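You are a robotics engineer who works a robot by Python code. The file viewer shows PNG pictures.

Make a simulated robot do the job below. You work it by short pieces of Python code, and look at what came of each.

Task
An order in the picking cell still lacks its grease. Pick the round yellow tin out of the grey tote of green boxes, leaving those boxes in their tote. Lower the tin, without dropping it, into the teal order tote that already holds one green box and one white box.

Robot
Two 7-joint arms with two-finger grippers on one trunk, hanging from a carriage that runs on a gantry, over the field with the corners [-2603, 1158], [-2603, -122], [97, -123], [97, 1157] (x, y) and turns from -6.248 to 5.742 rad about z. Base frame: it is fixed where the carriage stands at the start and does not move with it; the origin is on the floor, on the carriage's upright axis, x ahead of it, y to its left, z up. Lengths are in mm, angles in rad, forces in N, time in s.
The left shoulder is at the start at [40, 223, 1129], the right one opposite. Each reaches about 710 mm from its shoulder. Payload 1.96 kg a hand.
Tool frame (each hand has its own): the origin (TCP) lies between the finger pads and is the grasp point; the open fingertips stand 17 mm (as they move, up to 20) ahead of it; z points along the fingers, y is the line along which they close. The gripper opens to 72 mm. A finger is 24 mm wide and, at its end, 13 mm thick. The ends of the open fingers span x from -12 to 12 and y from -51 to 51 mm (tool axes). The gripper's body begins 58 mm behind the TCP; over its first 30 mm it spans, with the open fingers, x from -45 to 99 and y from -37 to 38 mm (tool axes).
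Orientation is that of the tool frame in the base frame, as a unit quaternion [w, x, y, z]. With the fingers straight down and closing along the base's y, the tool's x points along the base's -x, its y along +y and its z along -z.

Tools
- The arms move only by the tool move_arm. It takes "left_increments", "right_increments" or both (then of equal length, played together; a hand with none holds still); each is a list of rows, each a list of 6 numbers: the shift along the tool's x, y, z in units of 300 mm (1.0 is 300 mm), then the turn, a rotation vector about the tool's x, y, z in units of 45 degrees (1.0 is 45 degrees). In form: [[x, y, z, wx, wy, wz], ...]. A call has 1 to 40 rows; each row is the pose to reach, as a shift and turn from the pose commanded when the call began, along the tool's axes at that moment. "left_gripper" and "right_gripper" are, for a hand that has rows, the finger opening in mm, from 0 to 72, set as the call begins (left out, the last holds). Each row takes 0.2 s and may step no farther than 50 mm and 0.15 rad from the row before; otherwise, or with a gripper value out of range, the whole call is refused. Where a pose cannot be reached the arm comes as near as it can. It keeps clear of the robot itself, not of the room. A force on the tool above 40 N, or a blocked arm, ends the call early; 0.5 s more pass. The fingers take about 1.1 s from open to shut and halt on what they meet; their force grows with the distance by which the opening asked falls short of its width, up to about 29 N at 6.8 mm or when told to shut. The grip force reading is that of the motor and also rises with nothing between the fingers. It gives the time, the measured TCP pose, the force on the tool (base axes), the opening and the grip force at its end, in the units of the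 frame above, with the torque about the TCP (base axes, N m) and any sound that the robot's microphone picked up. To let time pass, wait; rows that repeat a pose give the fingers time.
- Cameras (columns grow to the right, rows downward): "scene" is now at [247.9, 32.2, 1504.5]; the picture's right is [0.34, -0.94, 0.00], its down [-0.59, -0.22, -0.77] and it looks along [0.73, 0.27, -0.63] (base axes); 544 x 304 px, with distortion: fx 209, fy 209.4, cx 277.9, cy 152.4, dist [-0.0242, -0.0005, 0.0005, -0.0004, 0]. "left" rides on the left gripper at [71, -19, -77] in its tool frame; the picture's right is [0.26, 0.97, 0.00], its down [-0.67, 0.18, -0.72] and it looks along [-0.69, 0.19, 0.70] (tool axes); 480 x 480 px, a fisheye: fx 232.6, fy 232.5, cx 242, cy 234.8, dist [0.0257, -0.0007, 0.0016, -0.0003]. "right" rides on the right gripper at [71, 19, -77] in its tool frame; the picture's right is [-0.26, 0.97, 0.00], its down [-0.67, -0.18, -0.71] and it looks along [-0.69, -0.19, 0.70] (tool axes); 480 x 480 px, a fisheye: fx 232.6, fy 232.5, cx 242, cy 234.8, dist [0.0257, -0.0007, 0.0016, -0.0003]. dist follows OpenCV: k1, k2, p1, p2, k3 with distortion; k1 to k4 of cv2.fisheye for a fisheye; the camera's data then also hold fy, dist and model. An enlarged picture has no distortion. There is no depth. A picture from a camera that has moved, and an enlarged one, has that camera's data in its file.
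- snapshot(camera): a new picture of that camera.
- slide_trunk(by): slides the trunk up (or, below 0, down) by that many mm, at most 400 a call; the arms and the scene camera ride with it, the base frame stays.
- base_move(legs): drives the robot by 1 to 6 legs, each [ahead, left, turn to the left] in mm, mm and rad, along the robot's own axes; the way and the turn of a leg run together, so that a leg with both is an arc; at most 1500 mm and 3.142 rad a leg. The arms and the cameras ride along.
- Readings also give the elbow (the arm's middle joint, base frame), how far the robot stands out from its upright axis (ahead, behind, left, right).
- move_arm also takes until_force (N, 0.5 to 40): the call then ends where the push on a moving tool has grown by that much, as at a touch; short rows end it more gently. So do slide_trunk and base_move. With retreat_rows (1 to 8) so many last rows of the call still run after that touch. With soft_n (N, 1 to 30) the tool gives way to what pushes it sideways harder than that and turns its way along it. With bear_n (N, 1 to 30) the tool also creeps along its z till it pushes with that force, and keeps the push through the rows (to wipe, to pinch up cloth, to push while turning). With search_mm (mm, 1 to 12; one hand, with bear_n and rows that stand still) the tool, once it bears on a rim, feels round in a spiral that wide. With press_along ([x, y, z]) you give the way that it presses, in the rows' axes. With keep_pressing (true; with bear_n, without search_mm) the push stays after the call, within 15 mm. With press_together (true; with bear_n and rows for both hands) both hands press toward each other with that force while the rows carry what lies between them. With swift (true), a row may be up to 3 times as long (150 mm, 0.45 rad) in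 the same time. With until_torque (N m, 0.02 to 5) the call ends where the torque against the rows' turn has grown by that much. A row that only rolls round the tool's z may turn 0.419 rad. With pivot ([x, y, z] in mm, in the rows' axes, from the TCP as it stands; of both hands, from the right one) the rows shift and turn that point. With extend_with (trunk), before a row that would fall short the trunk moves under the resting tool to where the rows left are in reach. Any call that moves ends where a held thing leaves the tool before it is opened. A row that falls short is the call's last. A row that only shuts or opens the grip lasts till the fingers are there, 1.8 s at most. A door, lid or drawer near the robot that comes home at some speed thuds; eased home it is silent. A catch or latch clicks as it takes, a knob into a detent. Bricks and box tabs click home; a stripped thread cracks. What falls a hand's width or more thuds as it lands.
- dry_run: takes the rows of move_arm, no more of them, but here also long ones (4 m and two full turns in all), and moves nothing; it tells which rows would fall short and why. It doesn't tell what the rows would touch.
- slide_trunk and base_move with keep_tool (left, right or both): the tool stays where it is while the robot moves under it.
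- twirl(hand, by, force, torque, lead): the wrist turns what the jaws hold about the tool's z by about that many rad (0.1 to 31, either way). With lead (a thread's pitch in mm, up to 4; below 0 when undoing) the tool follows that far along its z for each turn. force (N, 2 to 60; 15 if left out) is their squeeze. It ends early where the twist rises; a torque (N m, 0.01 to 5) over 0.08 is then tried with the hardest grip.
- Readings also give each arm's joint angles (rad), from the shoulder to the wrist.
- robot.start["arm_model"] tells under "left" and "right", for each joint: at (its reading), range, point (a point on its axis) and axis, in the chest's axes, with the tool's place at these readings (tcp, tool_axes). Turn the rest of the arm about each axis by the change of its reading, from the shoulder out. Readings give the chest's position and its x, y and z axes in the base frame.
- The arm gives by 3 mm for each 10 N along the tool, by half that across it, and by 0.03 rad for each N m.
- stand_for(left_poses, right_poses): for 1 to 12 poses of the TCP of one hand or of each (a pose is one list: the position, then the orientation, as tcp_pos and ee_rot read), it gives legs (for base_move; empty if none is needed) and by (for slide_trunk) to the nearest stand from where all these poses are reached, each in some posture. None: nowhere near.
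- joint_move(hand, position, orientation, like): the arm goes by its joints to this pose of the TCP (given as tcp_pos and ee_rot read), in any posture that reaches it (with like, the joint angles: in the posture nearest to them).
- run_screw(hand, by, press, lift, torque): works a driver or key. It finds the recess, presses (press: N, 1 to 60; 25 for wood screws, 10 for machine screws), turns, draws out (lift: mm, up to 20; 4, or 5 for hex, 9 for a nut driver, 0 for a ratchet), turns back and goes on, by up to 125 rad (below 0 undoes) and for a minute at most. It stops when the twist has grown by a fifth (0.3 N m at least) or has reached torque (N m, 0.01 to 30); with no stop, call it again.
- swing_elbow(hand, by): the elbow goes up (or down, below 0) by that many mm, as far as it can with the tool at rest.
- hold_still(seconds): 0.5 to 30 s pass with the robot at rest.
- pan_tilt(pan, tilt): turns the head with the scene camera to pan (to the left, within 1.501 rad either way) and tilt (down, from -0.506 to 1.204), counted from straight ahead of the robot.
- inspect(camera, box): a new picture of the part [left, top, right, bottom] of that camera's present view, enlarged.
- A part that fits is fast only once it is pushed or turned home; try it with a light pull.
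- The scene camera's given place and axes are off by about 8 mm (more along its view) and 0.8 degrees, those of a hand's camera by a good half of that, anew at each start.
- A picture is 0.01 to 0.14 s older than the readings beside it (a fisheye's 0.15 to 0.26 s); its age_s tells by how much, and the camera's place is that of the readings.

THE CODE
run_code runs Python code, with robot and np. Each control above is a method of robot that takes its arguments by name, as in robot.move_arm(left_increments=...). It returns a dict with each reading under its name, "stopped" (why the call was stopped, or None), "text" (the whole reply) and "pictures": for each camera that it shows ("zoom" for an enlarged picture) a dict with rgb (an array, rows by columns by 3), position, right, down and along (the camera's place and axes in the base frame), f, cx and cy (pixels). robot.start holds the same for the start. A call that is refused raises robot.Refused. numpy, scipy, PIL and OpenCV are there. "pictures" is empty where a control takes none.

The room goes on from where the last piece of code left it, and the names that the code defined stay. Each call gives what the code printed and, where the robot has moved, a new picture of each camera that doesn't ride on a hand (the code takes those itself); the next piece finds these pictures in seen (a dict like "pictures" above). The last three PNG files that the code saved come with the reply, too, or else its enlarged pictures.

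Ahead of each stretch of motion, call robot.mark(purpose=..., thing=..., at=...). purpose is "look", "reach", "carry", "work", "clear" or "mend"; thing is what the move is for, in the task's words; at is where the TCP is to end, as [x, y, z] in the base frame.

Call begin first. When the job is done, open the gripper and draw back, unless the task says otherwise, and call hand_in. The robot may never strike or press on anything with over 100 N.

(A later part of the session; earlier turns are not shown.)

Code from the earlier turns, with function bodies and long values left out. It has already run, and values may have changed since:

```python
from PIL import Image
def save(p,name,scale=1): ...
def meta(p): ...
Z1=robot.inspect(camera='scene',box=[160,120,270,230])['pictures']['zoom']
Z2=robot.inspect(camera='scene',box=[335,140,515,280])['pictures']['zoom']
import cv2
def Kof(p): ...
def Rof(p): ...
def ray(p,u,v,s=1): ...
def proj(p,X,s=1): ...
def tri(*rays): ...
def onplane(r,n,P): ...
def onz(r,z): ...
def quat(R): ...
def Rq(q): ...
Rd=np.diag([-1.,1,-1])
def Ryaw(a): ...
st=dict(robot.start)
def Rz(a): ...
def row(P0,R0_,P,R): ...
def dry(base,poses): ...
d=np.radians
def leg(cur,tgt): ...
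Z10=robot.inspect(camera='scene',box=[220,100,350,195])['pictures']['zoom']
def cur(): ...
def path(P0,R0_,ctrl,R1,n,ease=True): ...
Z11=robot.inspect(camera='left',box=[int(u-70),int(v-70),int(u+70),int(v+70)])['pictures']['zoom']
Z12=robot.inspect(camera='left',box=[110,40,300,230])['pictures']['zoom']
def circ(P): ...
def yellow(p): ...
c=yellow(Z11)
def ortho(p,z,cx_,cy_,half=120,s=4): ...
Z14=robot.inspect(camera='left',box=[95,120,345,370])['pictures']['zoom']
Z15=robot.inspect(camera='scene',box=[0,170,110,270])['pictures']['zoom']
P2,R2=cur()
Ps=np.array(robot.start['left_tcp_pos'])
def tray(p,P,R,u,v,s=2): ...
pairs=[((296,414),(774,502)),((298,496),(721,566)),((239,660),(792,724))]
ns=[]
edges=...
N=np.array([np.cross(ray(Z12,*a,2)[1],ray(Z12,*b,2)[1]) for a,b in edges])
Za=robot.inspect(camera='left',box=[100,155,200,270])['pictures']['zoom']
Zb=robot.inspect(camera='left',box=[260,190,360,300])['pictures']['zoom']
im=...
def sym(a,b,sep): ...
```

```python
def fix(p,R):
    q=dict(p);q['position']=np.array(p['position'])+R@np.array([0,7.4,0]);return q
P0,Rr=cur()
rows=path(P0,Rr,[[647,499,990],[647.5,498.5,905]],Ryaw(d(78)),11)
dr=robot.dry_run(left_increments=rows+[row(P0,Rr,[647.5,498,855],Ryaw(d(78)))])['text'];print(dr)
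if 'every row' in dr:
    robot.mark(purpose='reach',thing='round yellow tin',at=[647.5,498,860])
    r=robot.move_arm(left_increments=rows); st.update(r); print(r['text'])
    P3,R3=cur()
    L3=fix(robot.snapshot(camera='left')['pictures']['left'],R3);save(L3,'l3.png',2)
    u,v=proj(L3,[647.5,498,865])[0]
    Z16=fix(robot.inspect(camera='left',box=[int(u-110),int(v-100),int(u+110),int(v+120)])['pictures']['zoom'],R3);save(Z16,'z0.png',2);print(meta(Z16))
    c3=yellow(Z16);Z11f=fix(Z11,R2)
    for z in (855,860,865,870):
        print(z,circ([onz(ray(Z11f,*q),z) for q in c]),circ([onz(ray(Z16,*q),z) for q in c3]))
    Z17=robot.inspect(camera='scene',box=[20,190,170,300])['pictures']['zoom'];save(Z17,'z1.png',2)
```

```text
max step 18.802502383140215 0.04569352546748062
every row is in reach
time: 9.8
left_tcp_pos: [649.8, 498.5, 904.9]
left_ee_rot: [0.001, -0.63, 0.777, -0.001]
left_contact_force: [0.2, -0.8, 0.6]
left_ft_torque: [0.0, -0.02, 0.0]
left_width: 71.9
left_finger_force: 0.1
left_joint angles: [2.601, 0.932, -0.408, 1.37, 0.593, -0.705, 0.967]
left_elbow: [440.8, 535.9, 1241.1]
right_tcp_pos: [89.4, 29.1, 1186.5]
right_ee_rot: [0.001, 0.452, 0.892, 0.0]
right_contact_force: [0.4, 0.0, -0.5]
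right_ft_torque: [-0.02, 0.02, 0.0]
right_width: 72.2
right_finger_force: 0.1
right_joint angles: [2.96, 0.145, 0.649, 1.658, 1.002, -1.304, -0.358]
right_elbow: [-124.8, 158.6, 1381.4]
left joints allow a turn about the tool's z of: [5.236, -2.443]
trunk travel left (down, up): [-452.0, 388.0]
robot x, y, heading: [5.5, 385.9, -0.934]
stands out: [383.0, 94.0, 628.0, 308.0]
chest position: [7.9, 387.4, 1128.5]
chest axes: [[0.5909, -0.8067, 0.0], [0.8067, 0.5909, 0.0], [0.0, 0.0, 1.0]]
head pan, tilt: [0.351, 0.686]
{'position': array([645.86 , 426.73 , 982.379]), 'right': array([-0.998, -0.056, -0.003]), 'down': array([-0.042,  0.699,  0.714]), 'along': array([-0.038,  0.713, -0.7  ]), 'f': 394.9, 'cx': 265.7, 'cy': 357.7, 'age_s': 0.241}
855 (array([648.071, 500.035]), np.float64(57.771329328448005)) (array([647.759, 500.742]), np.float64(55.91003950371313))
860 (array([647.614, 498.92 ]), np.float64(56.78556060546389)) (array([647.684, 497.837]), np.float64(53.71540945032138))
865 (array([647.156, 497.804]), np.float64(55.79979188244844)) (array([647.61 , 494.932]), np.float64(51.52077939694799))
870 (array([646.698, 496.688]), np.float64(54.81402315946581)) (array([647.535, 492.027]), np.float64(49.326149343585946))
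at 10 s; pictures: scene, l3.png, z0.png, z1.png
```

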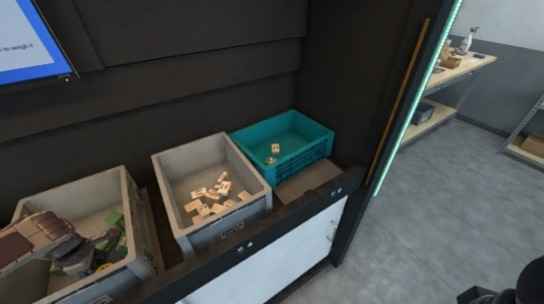

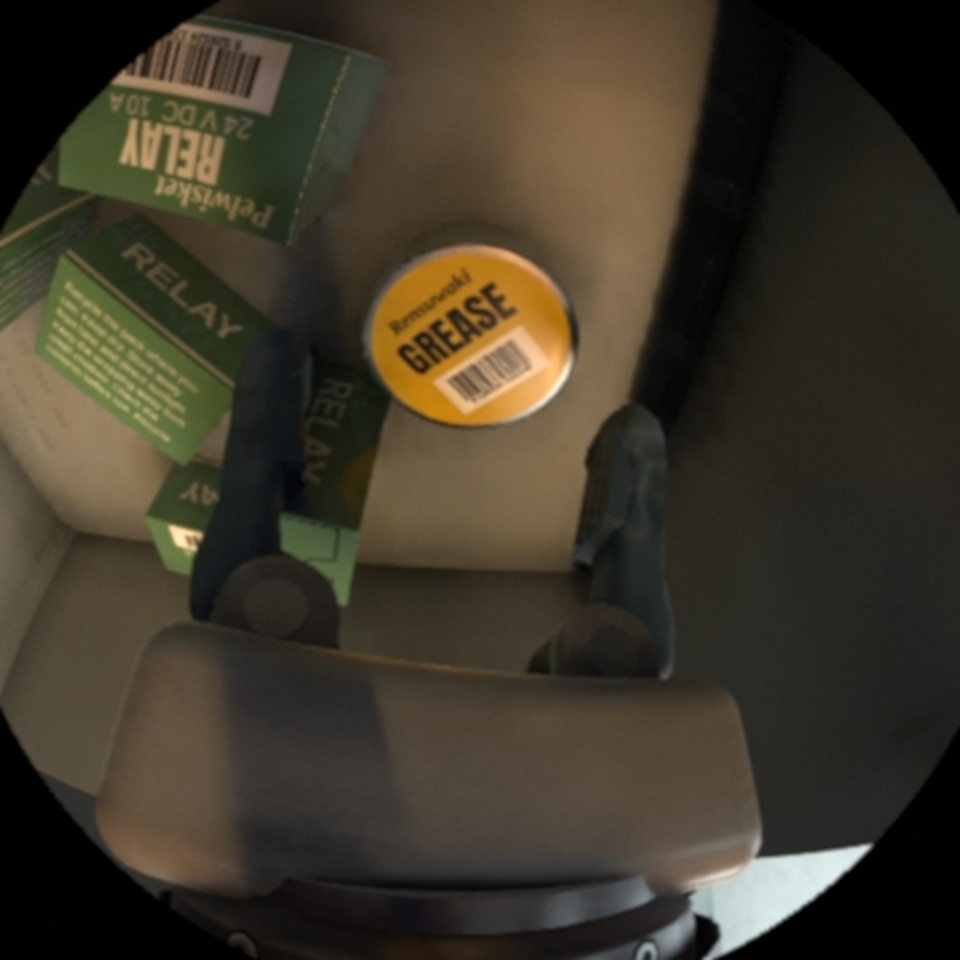

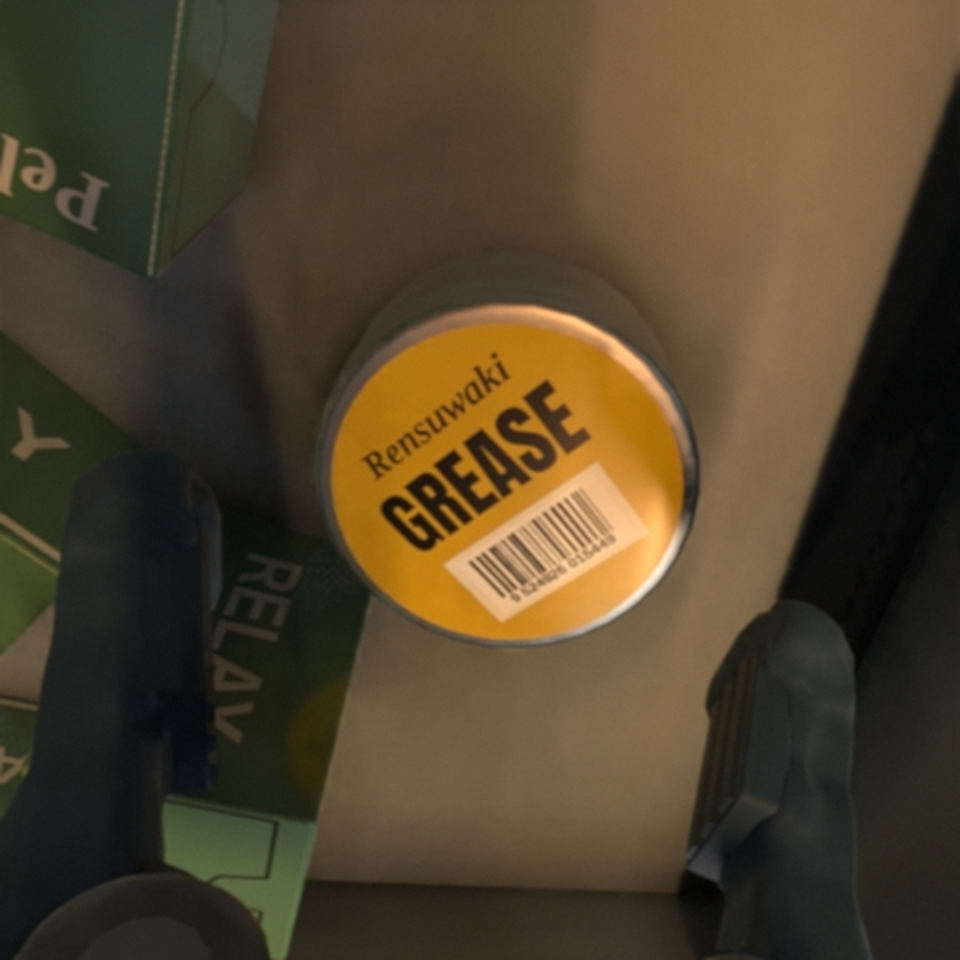

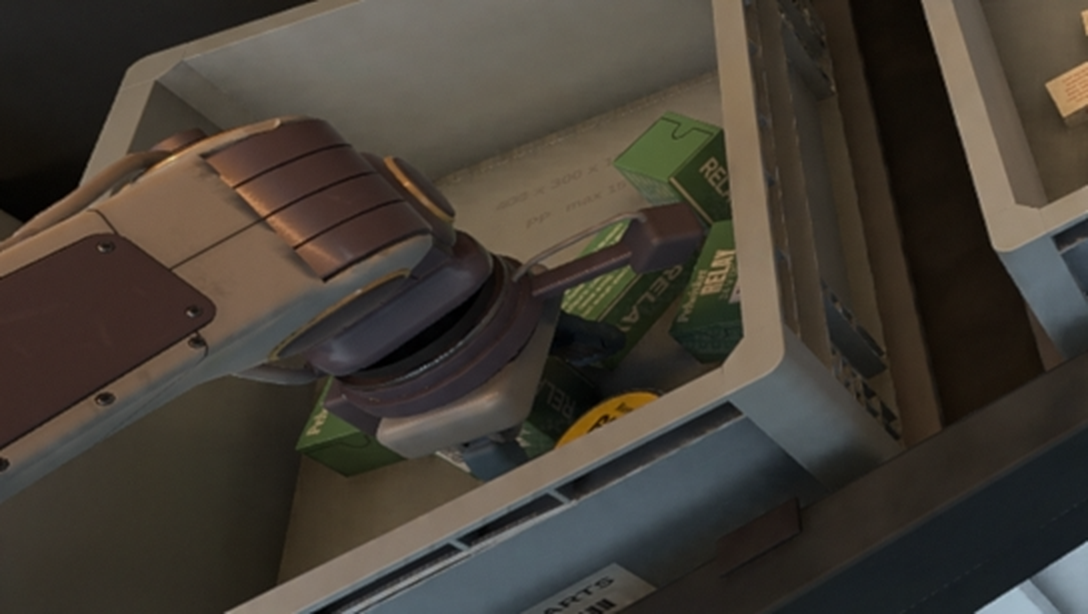

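```python
lab2=((447,655),(514,519),(574,559),(505,689));lab3=((444,564),(598,461),(650,537),(502,622))
for a,b in zip(lab2,lab3): print(tri(ray(Z11f,*a,2),ray(Z16,*b,2)))
for z in (850,855,860,865):
    A=np.array([onz(ray(Z11f,*a,2),z) for a in lab2]);B=np.array([onz(ray(Z16,*a,2),z) for a in lab3])
    f=lambda A:np.linalg.norm(A[0]-A[2])+np.linalg.norm(A[1]-A[3])
    print(z,f(A),f(B),'label',circ([onz(ray(Z16,*q,2),z) for q in ((330,480),(508,323),(684,478),(512,640),(383,367),(385,594))]),'outer',circ([onz(ray(Z16,*q,2),z) for q in ((319,480),(508,303),(699,478),(512,647))]))
print('box3 top',tri(ray(Z11f,224,501,2),ray(Z16,150,276,2)))
print('box3 bottom',tri(ray(Z11f,253,463,2),ray(Z16,244,190,2)))
print('upright top',tri(ray(Z11f,408,815,2),ray(Z16,318,822,2)))
for z in (825,830,835): print('tin foot',z,onz(ray(Z16,510,250,2),z))
print('cam in tool',R3.T@(Z16['position']-P3))
```

```text
(array([657.933, 511.118, 861.635]), [0.4, 0.4])
(array([632.661, 489.52 , 862.08 ]), [0.9, 0.9])
(array([622.252, 501.095, 865.435]), [0.6, 0.6])
(array([646.918, 523.095, 862.776]), [0.3, 0.3])
850 75.84836793028603 82.28099199001758 label (array([646.426, 505.526]), np.float64(65.67200214256792)) outer (array([646.109, 504.982]), np.float64(70.44144549447319))
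855 74.57585871393714 79.17321529636672 label (array([646.404, 502.549]), np.float64(63.191551764559044)) outer (array([646.1  , 502.027]), np.float64(67.7808518715691))
860 73.3033494975881 76.0654386027158 label (array([646.383, 499.573]), np.float64(60.71110138655879)) outer (array([646.09 , 499.071]), np.float64(65.1202582486901))
865 72.0308402812391 72.95766190906508 label (array([646.362, 496.597]), np.float64(58.230651008562255)) outer (array([646.081, 496.115]), np.float64(62.45966462575185))
box3 top (array([692.277, 462.64 , 871.823]), [0.9, 0.9])
box3 bottom (array([693.771, 463.619, 821.756]), [0.5, 0.5])
upright top (array([673.155, 526.595, 909.05 ]), [0.3, 0.3])
tin foot 825 [647.878 469.132 825.   ]
tin foot 830 [647.814 467.785 830.   ]
tin foot 835 [647.75  466.438 835.   ]
cam in tool [ 71.012 -11.198 -77.469]
at 10 s; pictures: none, as the robot has not moved
```

```python
P0,Rr=cur()
rows=path(P0,Rr,[[646.3,497.5,890],[646.3,497.5,875],[646.3,497.5,859]],Rr,5)
robot.mark(purpose='reach',thing='round yellow tin',at=[646.3,497.5,859])
r=robot.move_arm(left_increments=rows,until_force=6); st.update(r); print(r['text'])
P4,R4=cur()
L4=fix(robot.snapshot(camera='left')['pictures']['left'],R4);save(L4,'l4.png',2)
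Z18=fix(robot.inspect(camera='left',box=[100,100,350,340])['pictures']['zoom'],R4);save(Z18,'z0.png',2)
```

```text
max step 11.351878137013111 0.0
time: 12.1
left_tcp_pos: [645.9, 496.3, 861.4]
left_ee_rot: [0.0, -0.629, 0.777, 0.0]
left_contact_force: [-1.0, 1.0, 3.8]
left_ft_torque: [0.05, 0.2, 0.01]
left_width: 71.9
left_finger_force: 0.1
left_joint angles: [2.457, 0.998, -0.325, 1.353, 0.538, -0.625, 0.995]
left_elbow: [452.7, 533.8, 1217.0]
right_tcp_pos: [89.5, 29.1, 1186.5]
right_ee_rot: [0.001, 0.452, 0.892, 0.0]
right_contact_force: [-0.1, 0.7, 0.8]
right_ft_torque: [-0.01, -0.01, 0.01]
right_width: 72.2
right_finger_force: 0.1
right_joint angles: [2.96, 0.145, 0.649, 1.658, 1.002, -1.302, -0.358]
right_elbow: [-124.8, 158.6, 1381.4]
left joints allow a turn about the tool's z of: [5.236, -2.443]
trunk travel left (down, up): [-452.0, 388.0]
robot x, y, heading: [5.5, 385.9, -0.934]
stands out: [383.0, 94.0, 624.0, 308.0]
chest position: [8.0, 387.5, 1128.6]
chest axes: [[0.5909, -0.8067, 0.0], [0.8067, 0.5909, 0.0001], [-0.0001, -0.0001, 1.0]]
head pan, tilt: [0.351, 0.686]
at 12 s; pictures: scene, l4.png, z0.png
```

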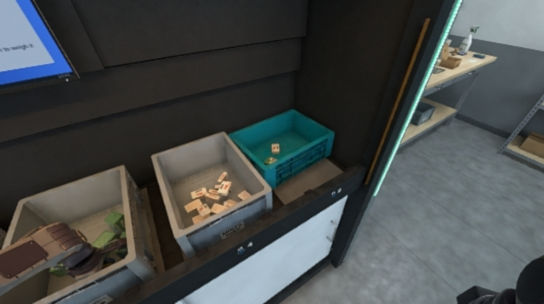

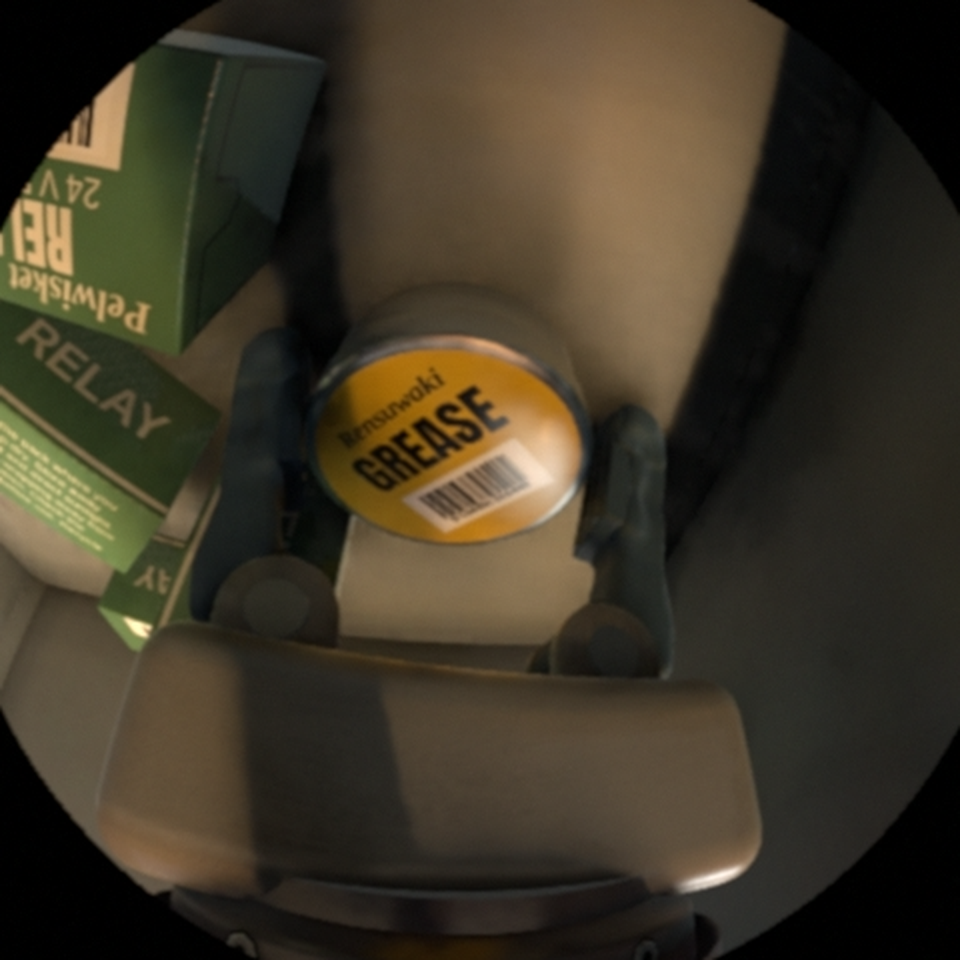

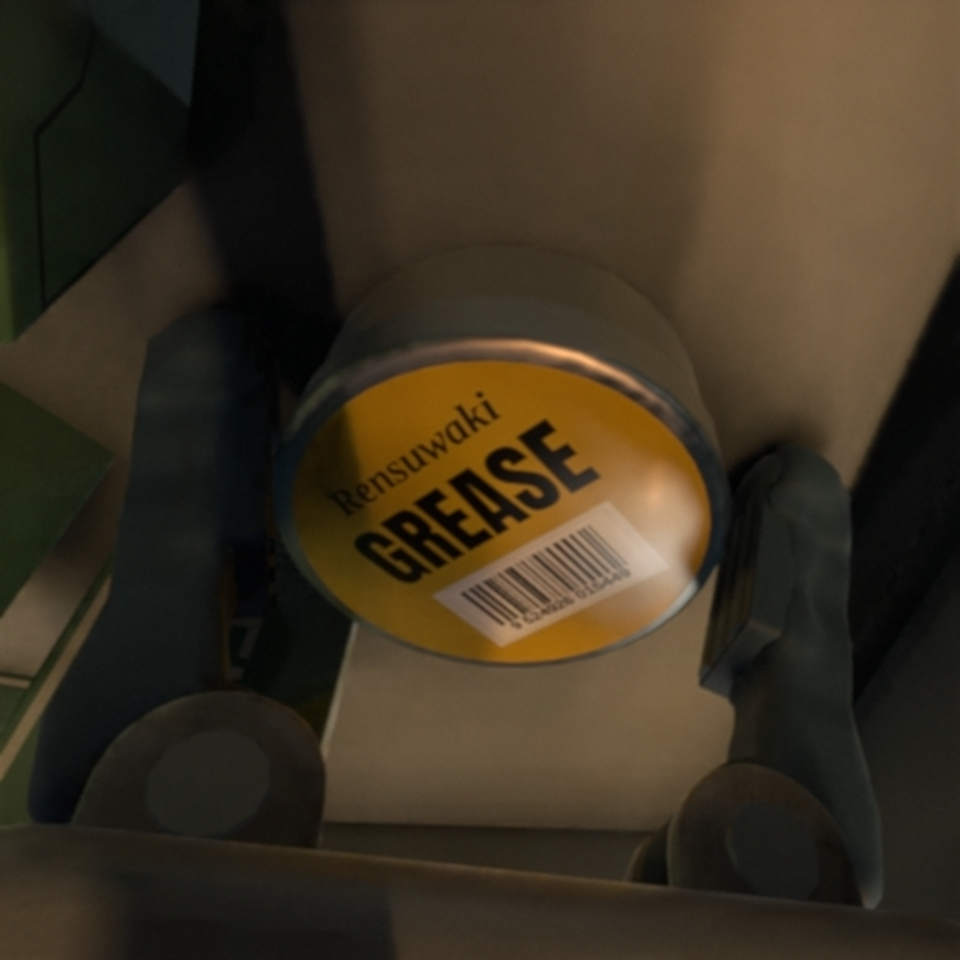

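```python
lab4=((434,597),(608,502),(668,565),(500,646))
for a,b in zip(lab3,lab4): print(tri(ray(Z16,*a,2),ray(Z18,*b,2)))
for z in (860,863,866,869):
    A=np.array([onz(ray(Z11f,*a,2),z) for a in lab2]);B=np.array([onz(ray(Z18,*a,2),z) for a in lab4])
    cc,D=circ([onz(ray(Z18,*q,2),z) for q in ((277,500),(500,339),(728,510),(520,666))])
    print(z,f(A),f(B),cc,D,'tool',R4.T@(np.r_[cc,z]-P4))
for z in (835,840,845): print('tin foot',z,onz(ray(Z18,510,244,2),z))
Z19=robot.inspect(camera='scene',box=[0,220,130,304])['pictures']['zoom'];save(Z19,'z1.png',2)
Z20=robot.inspect(camera='left',box=[260,170,360,270])['pictures']['zoom']
Z21=robot.inspect(camera='left',box=[95,130,195,230])['pictures']['zoom']
Image.fromarray((255*(np.hstack([Z21['rgb'],Z20['rgb']])/255.)**0.5).astype(np.uint8)).resize((1440,720)).save('z0.png')
```

```text
(array([656.411, 505.   , 870.43 ]), [0.3, 0.3])
(array([632.907, 484.176, 871.559]), [0.1, 0.1])
(array([622.219, 499.542, 867.405]), [0.1, 0.1])
(array([646.573, 517.445, 869.677]), [0.0, 0.0])
860 73.3033494975881 78.84818998368982 [646.31  502.801] 67.78296401665054 tool [-6.444  0.953  1.4  ]
863 72.53984396777862 75.81945029161449 [646.143 499.822] 65.17926501471361 tool [-3.495  0.496 -1.6  ]
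866 71.77633843796926 72.79071059953934 [645.976 496.843] 62.575566012799754 tool [-0.547  0.039 -4.6  ]
869 71.01283290815978 69.76197090746433 [645.809 493.863] 59.97186701088286 tool [ 2.402 -0.418 -7.6  ]
tin foot 835 [647.011 467.87  835.   ]
tin foot 840 [646.766 465.803 840.   ]
tin foot 845 [646.521 463.735 845.   ]
at 12 s; pictures: z1.png, z0.png
```

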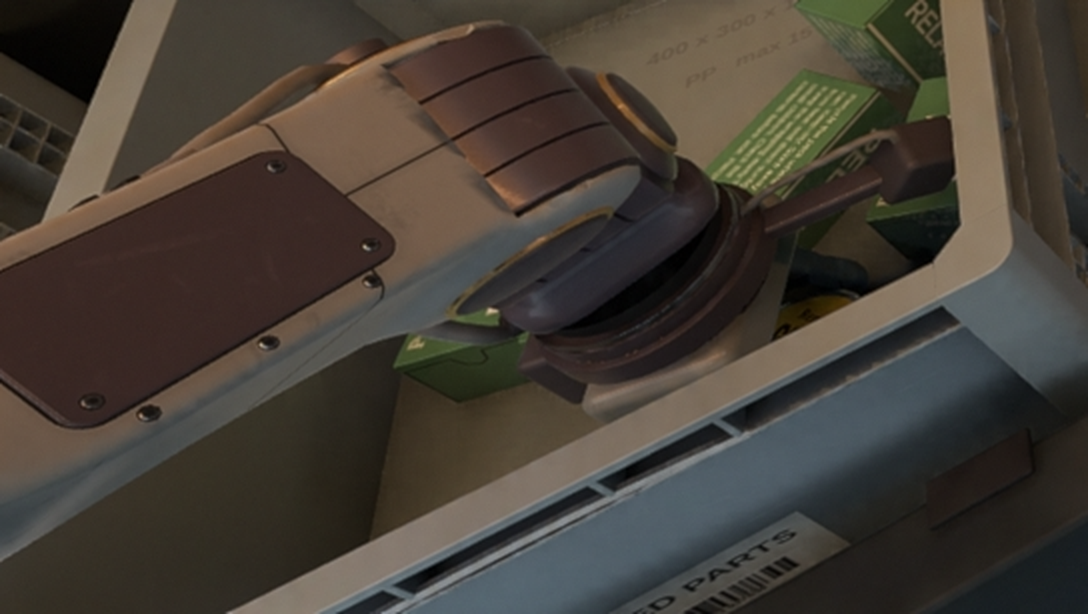

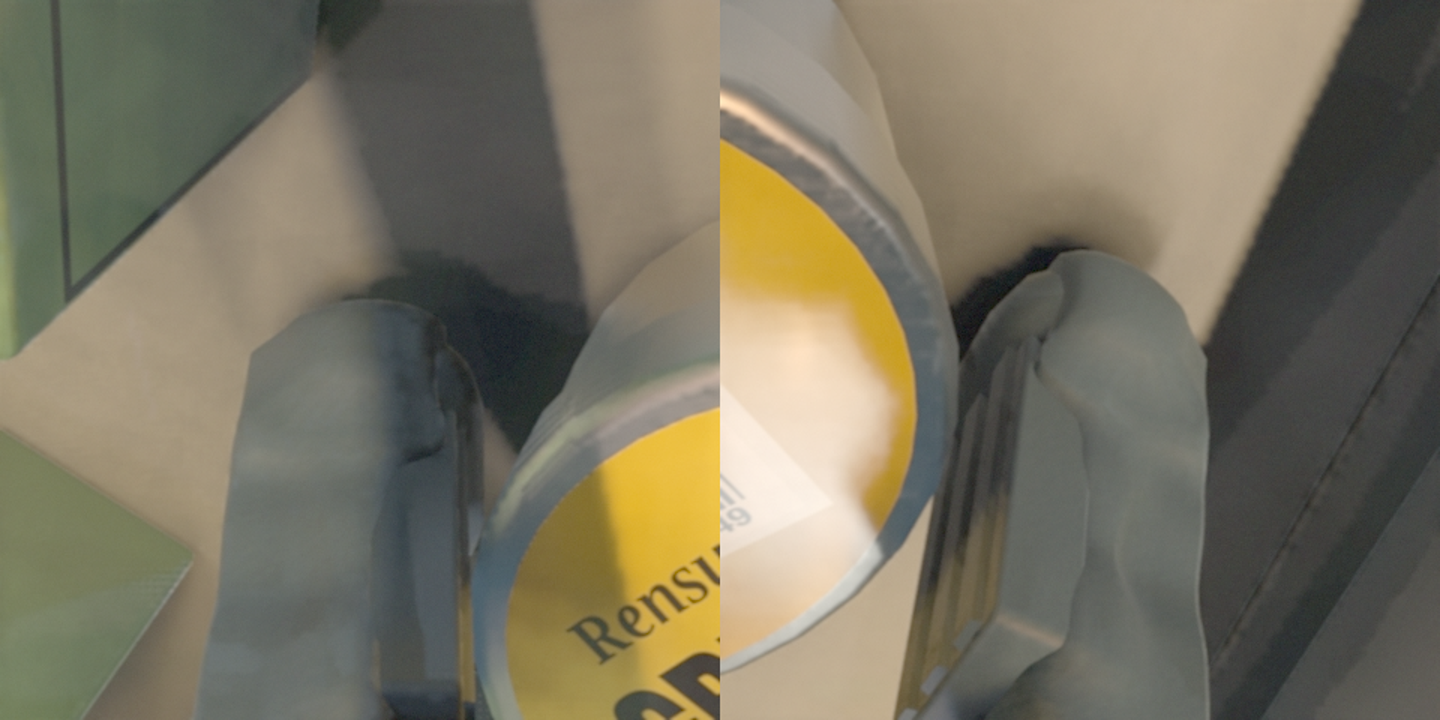

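```python
robot.mark(purpose='reach',thing='round yellow tin',at=[646,496.3,863.5])
r=robot.move_arm(left_increments=[[0,0,-3.5/300,0,0,0]]*3,left_gripper=0); st.update(r); print(r['text'])
P5,R5=cur()
Z22=fix(robot.inspect(camera='left',box=[100,100,350,340])['pictures']['zoom'],R5);save(Z22,'z0.png',2)
```

```text
time: 13.2
left_tcp_pos: [645.5, 496.7, 863.0]
left_ee_rot: [0.001, -0.628, 0.778, 0.001]
left_contact_force: [-0.4, 0.0, 0.6]
left_mean force: [0.02, 0.13, 0.09]
left_ft_torque: [0.03, 0.0, -0.03]
left_width: 65.9
left_finger_force: 27.8
left_joint angles: [2.461, 0.993, -0.326, 1.354, 0.541, -0.623, 0.995]
left_elbow: [451.9, 532.7, 1216.9]
right_tcp_pos: [89.2, 29.0, 1186.5]
right_ee_rot: [0.001, 0.452, 0.892, 0.0]
right_contact_force: [-0.6, -1.0, 0.9]
right_mean force: [0.26, -0.24, -0.24]
right_ft_torque: [0.01, 0.01, 0.0]
right_width: 72.2
right_finger_force: 0.0
right_joint angles: [2.96, 0.145, 0.649, 1.656, 1.002, -1.304, -0.358]
right_elbow: [-124.8, 158.6, 1381.4]
left joints allow a turn about the tool's z of: [5.236, -2.443]
trunk travel left (down, up): [-452.0, 388.0]
robot x, y, heading: [5.5, 385.9, -0.934]
stands out: [383.0, 94.0, 624.0, 308.0]
chest position: [7.8, 387.4, 1128.5]
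chest axes: [[0.5909, -0.8068, 0.0], [0.8068, 0.5909, -0.0001], [0.0001, 0.0, 1.0]]
head pan, tilt: [0.351, 0.686]
at 13 s; pictures: scene, z0.png
```

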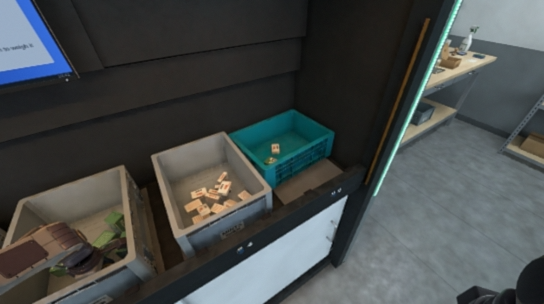

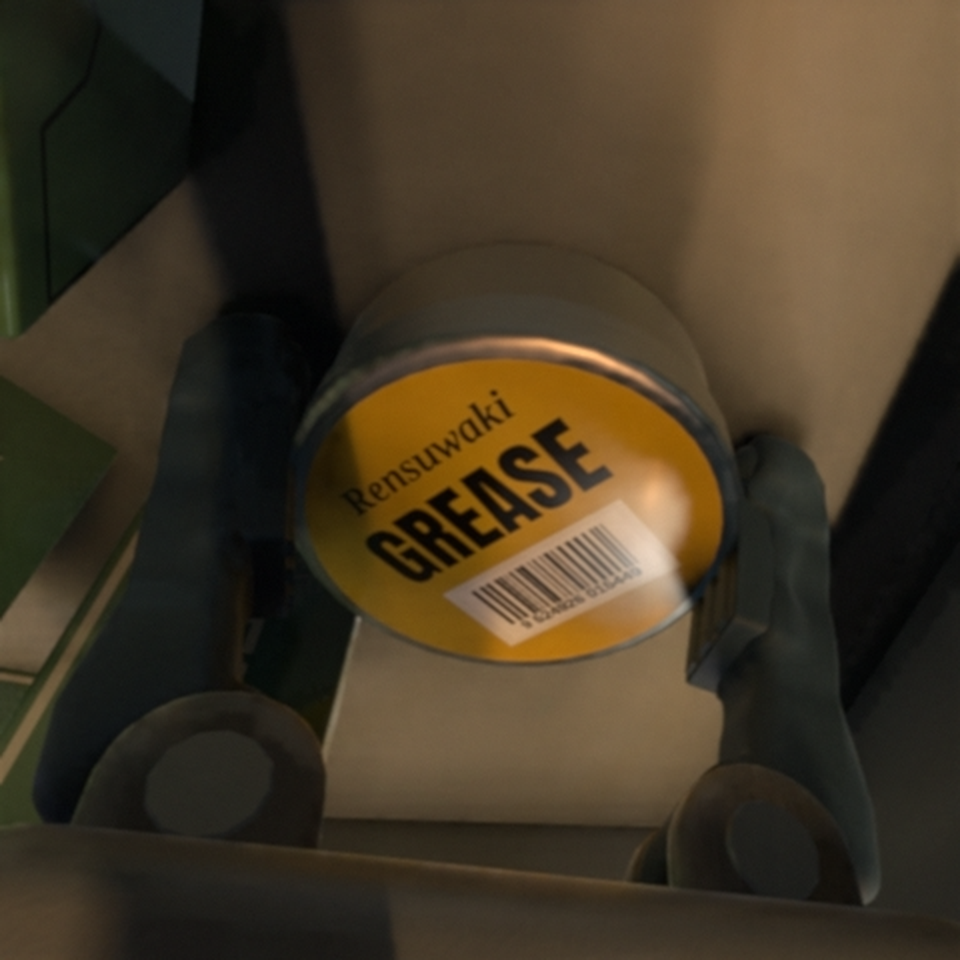

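```python
P0,Rr=cur()
rows=path(P0,Rr,[[641,497,930],[646,498,1000],[652,495,1085]],Rr,11)
robot.mark(purpose='carry',thing='round yellow tin',at=[652,495,1085])
r=robot.move_arm(left_increments=rows); st.update(r); print(r['text'])
P6,R6=cur()
L6=fix(robot.snapshot(camera='left')['pictures']['left'],R6);save(L6,'l6.png',2)
Z23=fix(robot.inspect(camera='left',box=[100,100,350,340])['pictures']['zoom'],R6);save(Z23,'z0.png',2)
print('teal inner near right',tri(ray(Z2,838,430,2),ray(Z10,829,210,2)))
print('teal inner near left',tri(ray(Z2,247,303,2),ray(Z10,420,421,2)))
print('teal inner far right',tri(ray(Z2,683,152,2),ray(Z10,592,73,2)))
print('teal floor far right',tri(ray(Z2,607,243,2),ray(Z10,588,200,2)))
```

```text
max step 25.11588752399895 0.0
time: 16.1
left_tcp_pos: [650.5, 496.2, 1085.6]
left_ee_rot: [0.001, -0.629, 0.777, 0.001]
left_contact_force: [0.1, -0.6, -0.8]
left_ft_torque: [-0.01, -0.02, 0.01]
left_width: 65.9
left_finger_force: 28.4
left_joint angles: [2.779, 0.597, -0.578, 1.213, 0.731, -1.189, 0.833]
left_elbow: [396.7, 504.2, 1315.5]
right_tcp_pos: [89.3, 29.1, 1186.5]
right_ee_rot: [0.001, 0.452, 0.892, 0.0]
right_contact_force: [1.4, 0.9, -0.3]
right_ft_torque: [-0.01, 0.05, 0.0]
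right_width: 72.2
right_finger_force: 0.0
right_joint angles: [2.96, 0.145, 0.649, 1.656, 1.002, -1.304, -0.358]
right_elbow: [-124.8, 158.6, 1381.4]
left joints allow a turn about the tool's z of: [5.411, -2.793]
trunk travel left (down, up): [-452.0, 388.0]
robot x, y, heading: [5.5, 385.9, -0.934]
stands out: [383.0, 94.0, 628.0, 308.0]
chest position: [7.8, 387.4, 1128.5]
chest axes: [[0.5909, -0.8068, 0.0], [0.8068, 0.5909, -0.0001], [0.0001, 0.0, 1.0]]
head pan, tilt: [0.351, 0.686]
teal inner near right (array([ 702.53 , -417.274,  981.693]), [0.5, 0.5])
teal inner near left (array([672.475, -68.616, 983.784]), [0.3, 0.3])
teal inner far right (array([ 956.72 , -403.057,  977.995]), [0.3, 0.3])
teal floor far right (array([ 946.895, -396.237,  864.662]), [1.5, 1.5])
at 16 s; pictures: scene, l6.png, z0.png
```

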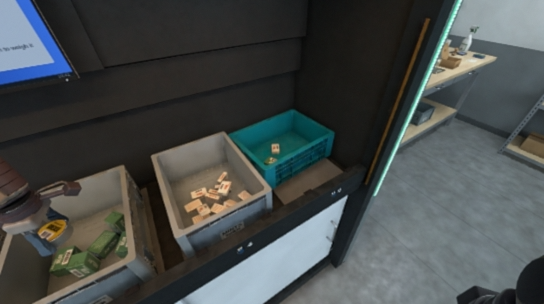

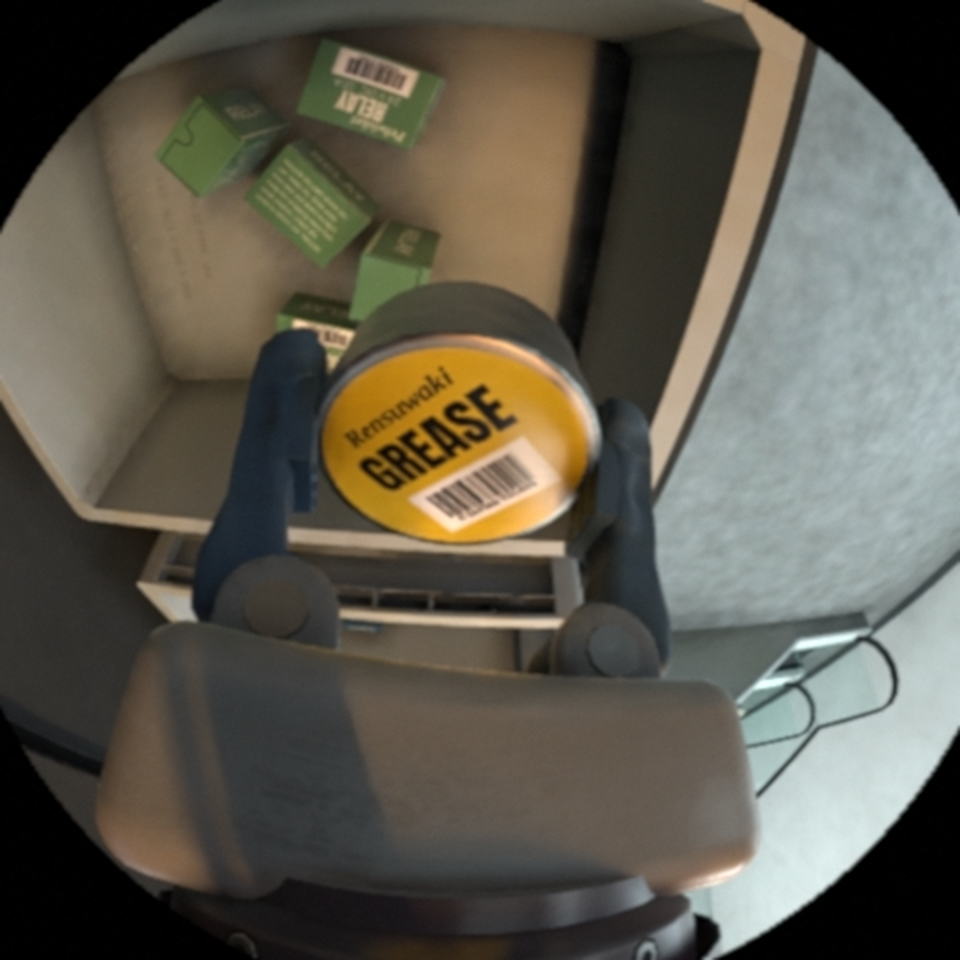

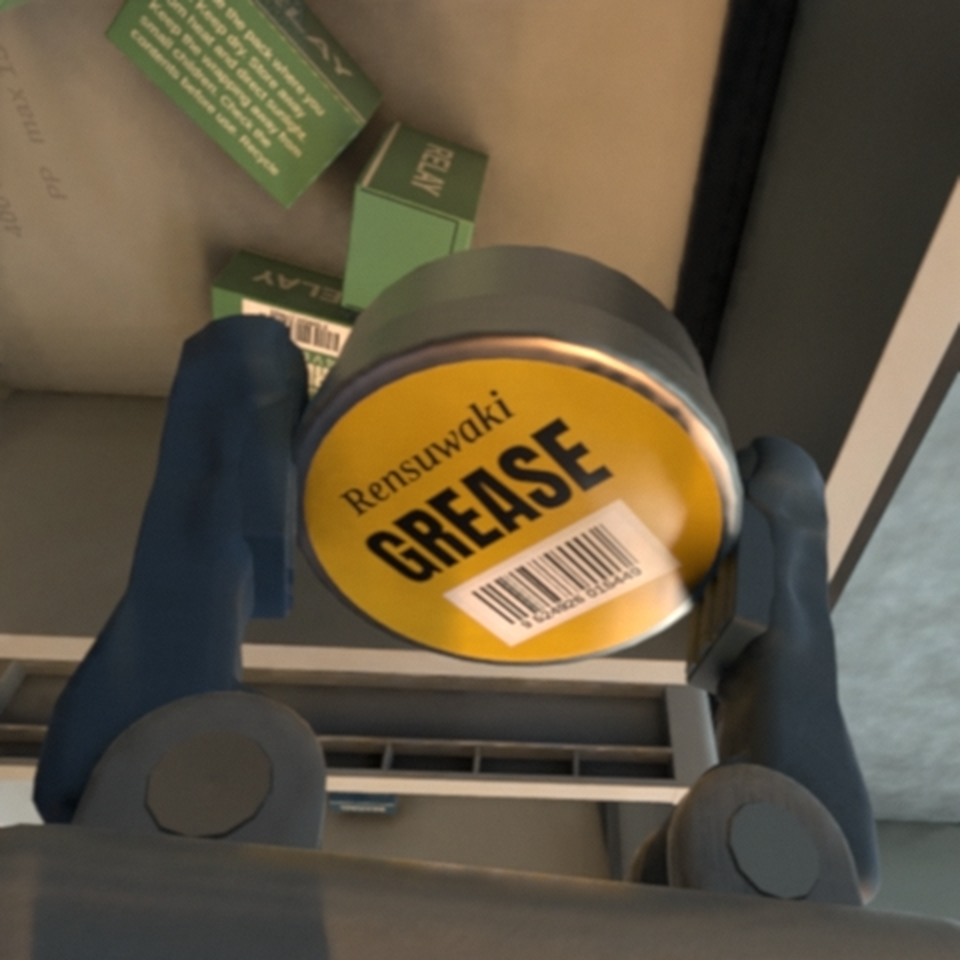

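```python
Rr1=robot.snapshot(camera='right')['pictures']['right']
im=cv2.resize(Rr1['rgb'].astype(np.uint8),None,fx=2,fy=2)
for q in ([53,-485,0],[53,-485,600],[53,-485,1186],[-110,-300,0],[180,-400,0]):
    u,v=proj(Rr1,q,2)[0];cv2.circle(im,(int(u),int(v)),4,(255,0,0),-1)
Image.fromarray(im).save('r1.png')
print(leg(st['robot x, y, heading'],(92,-118,-1.27)))
```

```text
[490.92347904829063, -151.2110092103061, -0.33599999999999997]
at 16 s; pictures: r1.png
```

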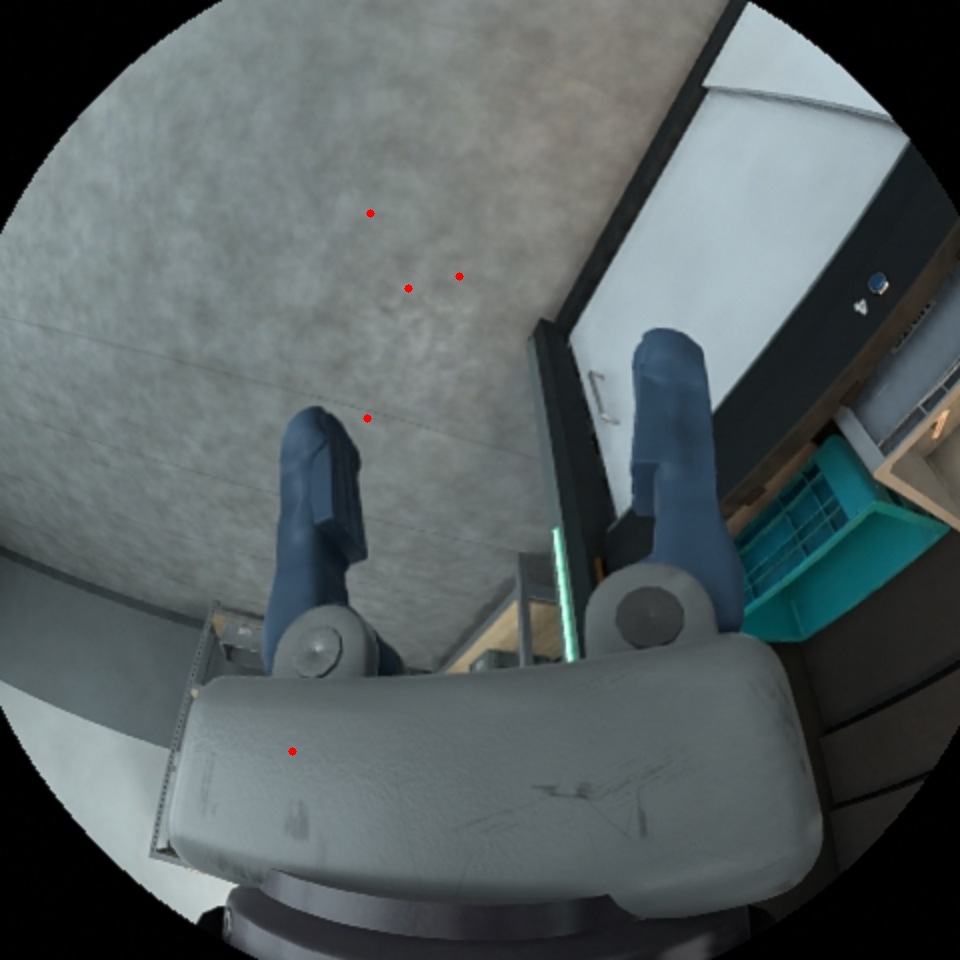

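```python
robot.mark(purpose='carry',thing='round yellow tin',at=[785,-290,863])
r=robot.base_move(legs=[leg(st['robot x, y, heading'],(92,-118,-1.28))]); st.update(r); print(r['text'])
P7,R7=cur()
L7=fix(robot.snapshot(camera='left')['pictures']['left'],R7);save(L7,'l7.png',2)
Image.fromarray(ortho(L7,860,800,-250,half=240,s=2)).save('o.png')
```

```text
time: 19.4
left_tcp_pos: [735.6, -230.1, 1085.1]
left_ee_rot: [0.003, -0.489, 0.872, 0.001]
left_contact_force: [0.7, -0.4, -1.2]
left_ft_torque: [0.01, 0.02, -0.02]
left_width: 65.9
left_finger_force: 27.8
left_joint angles: [2.779, 0.597, -0.578, 1.213, 0.731, -1.187, 0.833]
left_elbow: [498.2, -135.6, 1315.1]
right_tcp_pos: [50.2, -484.7, 1187.1]
right_ee_rot: [0.0, 0.597, 0.803, 0.001]
right_contact_force: [0.4, 0.9, -0.3]
right_ft_torque: [0.02, 0.01, 0.02]
right_width: 72.2
right_finger_force: 0.0
right_joint angles: [2.96, 0.145, 0.649, 1.656, 1.002, -1.304, -0.358]
right_elbow: [-111.7, -294.6, 1384.7]
trunk travel left (down, up): [-452.0, 388.0]
robot x, y, heading: [96.6, -119.1, -1.278]
stands out: [383.0, 94.0, 628.0, 308.0]
chest position: [92.6, -119.5, 1128.4]
chest axes: [[0.2877, -0.9577, -0.0002], [0.9577, 0.2877, 0.0], [0.0001, -0.0002, 1.0]]
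head pan, tilt: [0.351, 0.686]
at 19 s; pictures: scene, l7.png, o.png
```

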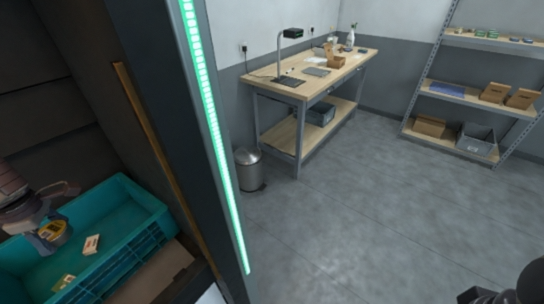

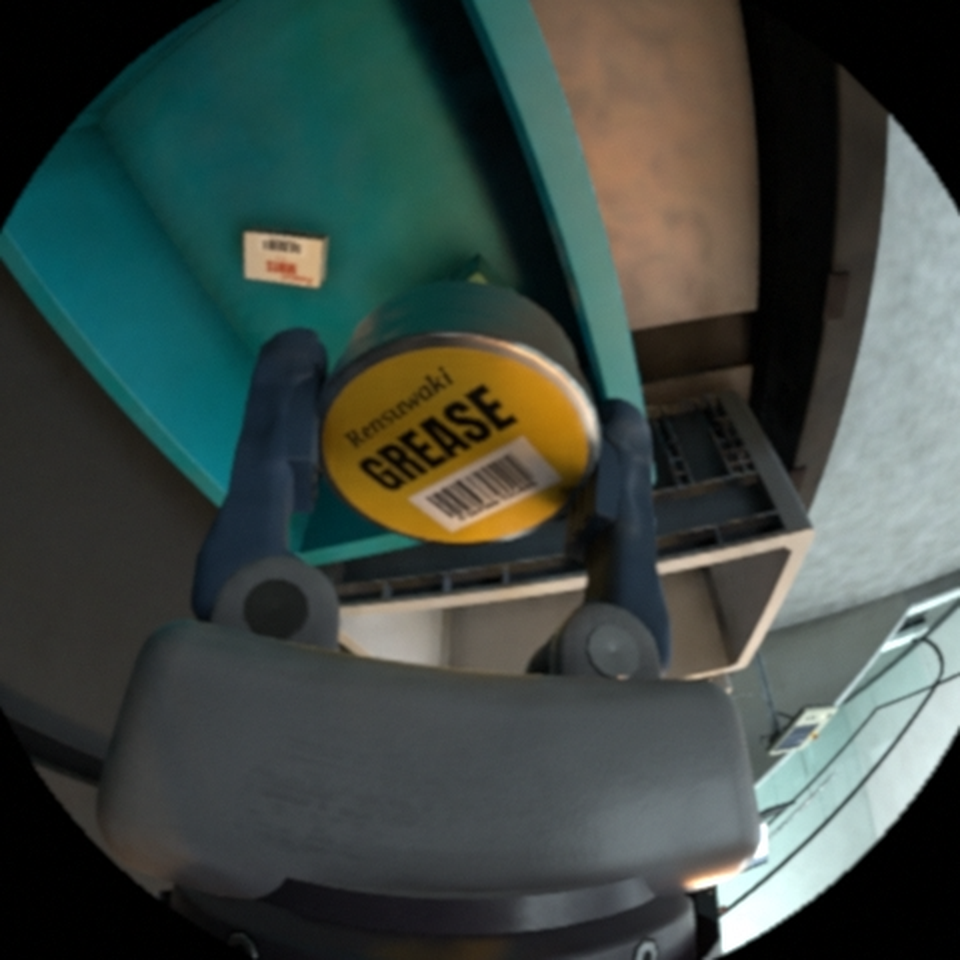

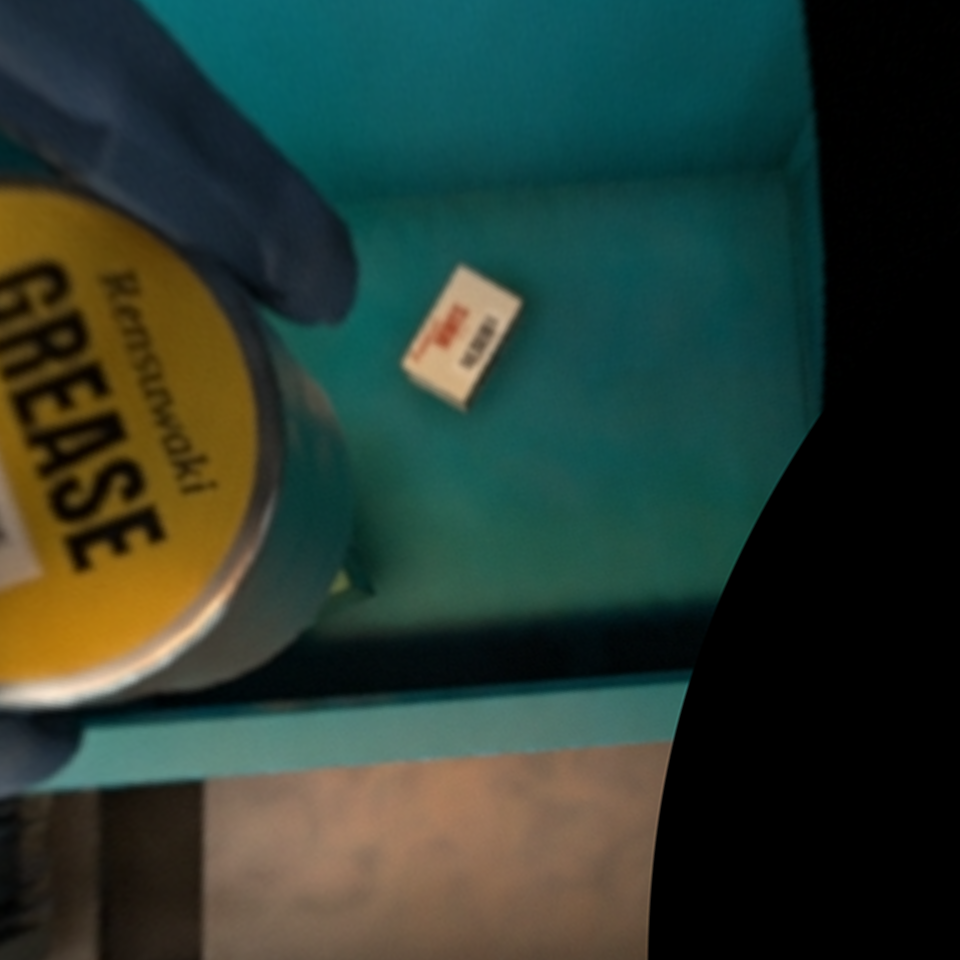

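```python
S3=seen['scene']
print('white box corners',tri(ray(L7,327,238,2),ray(Z2,422,290,2),ray(Z10,506,330,2)),tri(ray(L7,243,232,2),ray(Z2,456,256,2),ray(Z10,502,284,2)))
print('green corner',onz(ray(L7,479,256,2),843))
print('floor far right',tri(ray(L7,101,130,2),ray(Z2,607,243,2),ray(Z10,588,200,2)))
for z in (843,855): print('right wall foot',z,[onz(ray(L7,*q,2),z)[:2] for q in ((105,120),(170,55),(235,5))])
print('near rim inner',[onz(ray(L7,*q,2),980)[:2] for q in ((470,3),(535,170),(607,398))])
Z24=robot.inspect(camera='scene',box=[10,165,200,304])['pictures']['zoom'];save(Z24,'z1.png',2)
P0,Rr=cur()
T=np.array([785,-272,863.])
rows=path(P0,Rr,[[783,-270,1075],[785,-272,1000],[785,-272,893]],Ryaw(d(58)),13)
print(robot.dry_run(left_increments=rows+[row(P0,Rr,[785,-272,840],Ryaw(d(58)))])['text'])
for t in ([0,53,0],[0,-53,0],[93,-40,-84],[101,-11,-84]): print(t,T+Ryaw(d(58))@np.array(t,float))
```

```text
white box corners (array([ 837.992, -238.887,  860.373]), [3.7, 3.7, 2.2]) (array([ 891.125, -270.001,  859.289]), [0.8, 1.9, 1.3])
green corner [ 744.921 -189.634  843.   ]
floor far right (array([ 947.768, -395.163,  865.687]), [3.3, 0.5, 3.1])
right wall foot 843 [array([ 962.326, -405.485]), array([ 889.641, -413.707]), array([ 833.466, -418.134])]
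right wall foot 855 [array([ 952.78 , -401.458]), array([ 882.824, -409.372]), array([ 828.758, -413.632])]
near rim inner [array([ 703.959, -331.224]), array([ 699.121, -264.628]), array([ 688.515, -149.816])]
max step 22.86929617450474 0.0011261164234770207
every row is in reach
[0, 53, 0] [ 740.053 -243.914  863.   ]
[0, -53, 0] [ 829.947 -300.086  863.   ]
[93, -40, -84] [ 769.639 -372.065  947.   ]
[101, -11, -84] [ 740.807 -363.482  947.   ]
at 19 s; pictures: scene, z1.png
```

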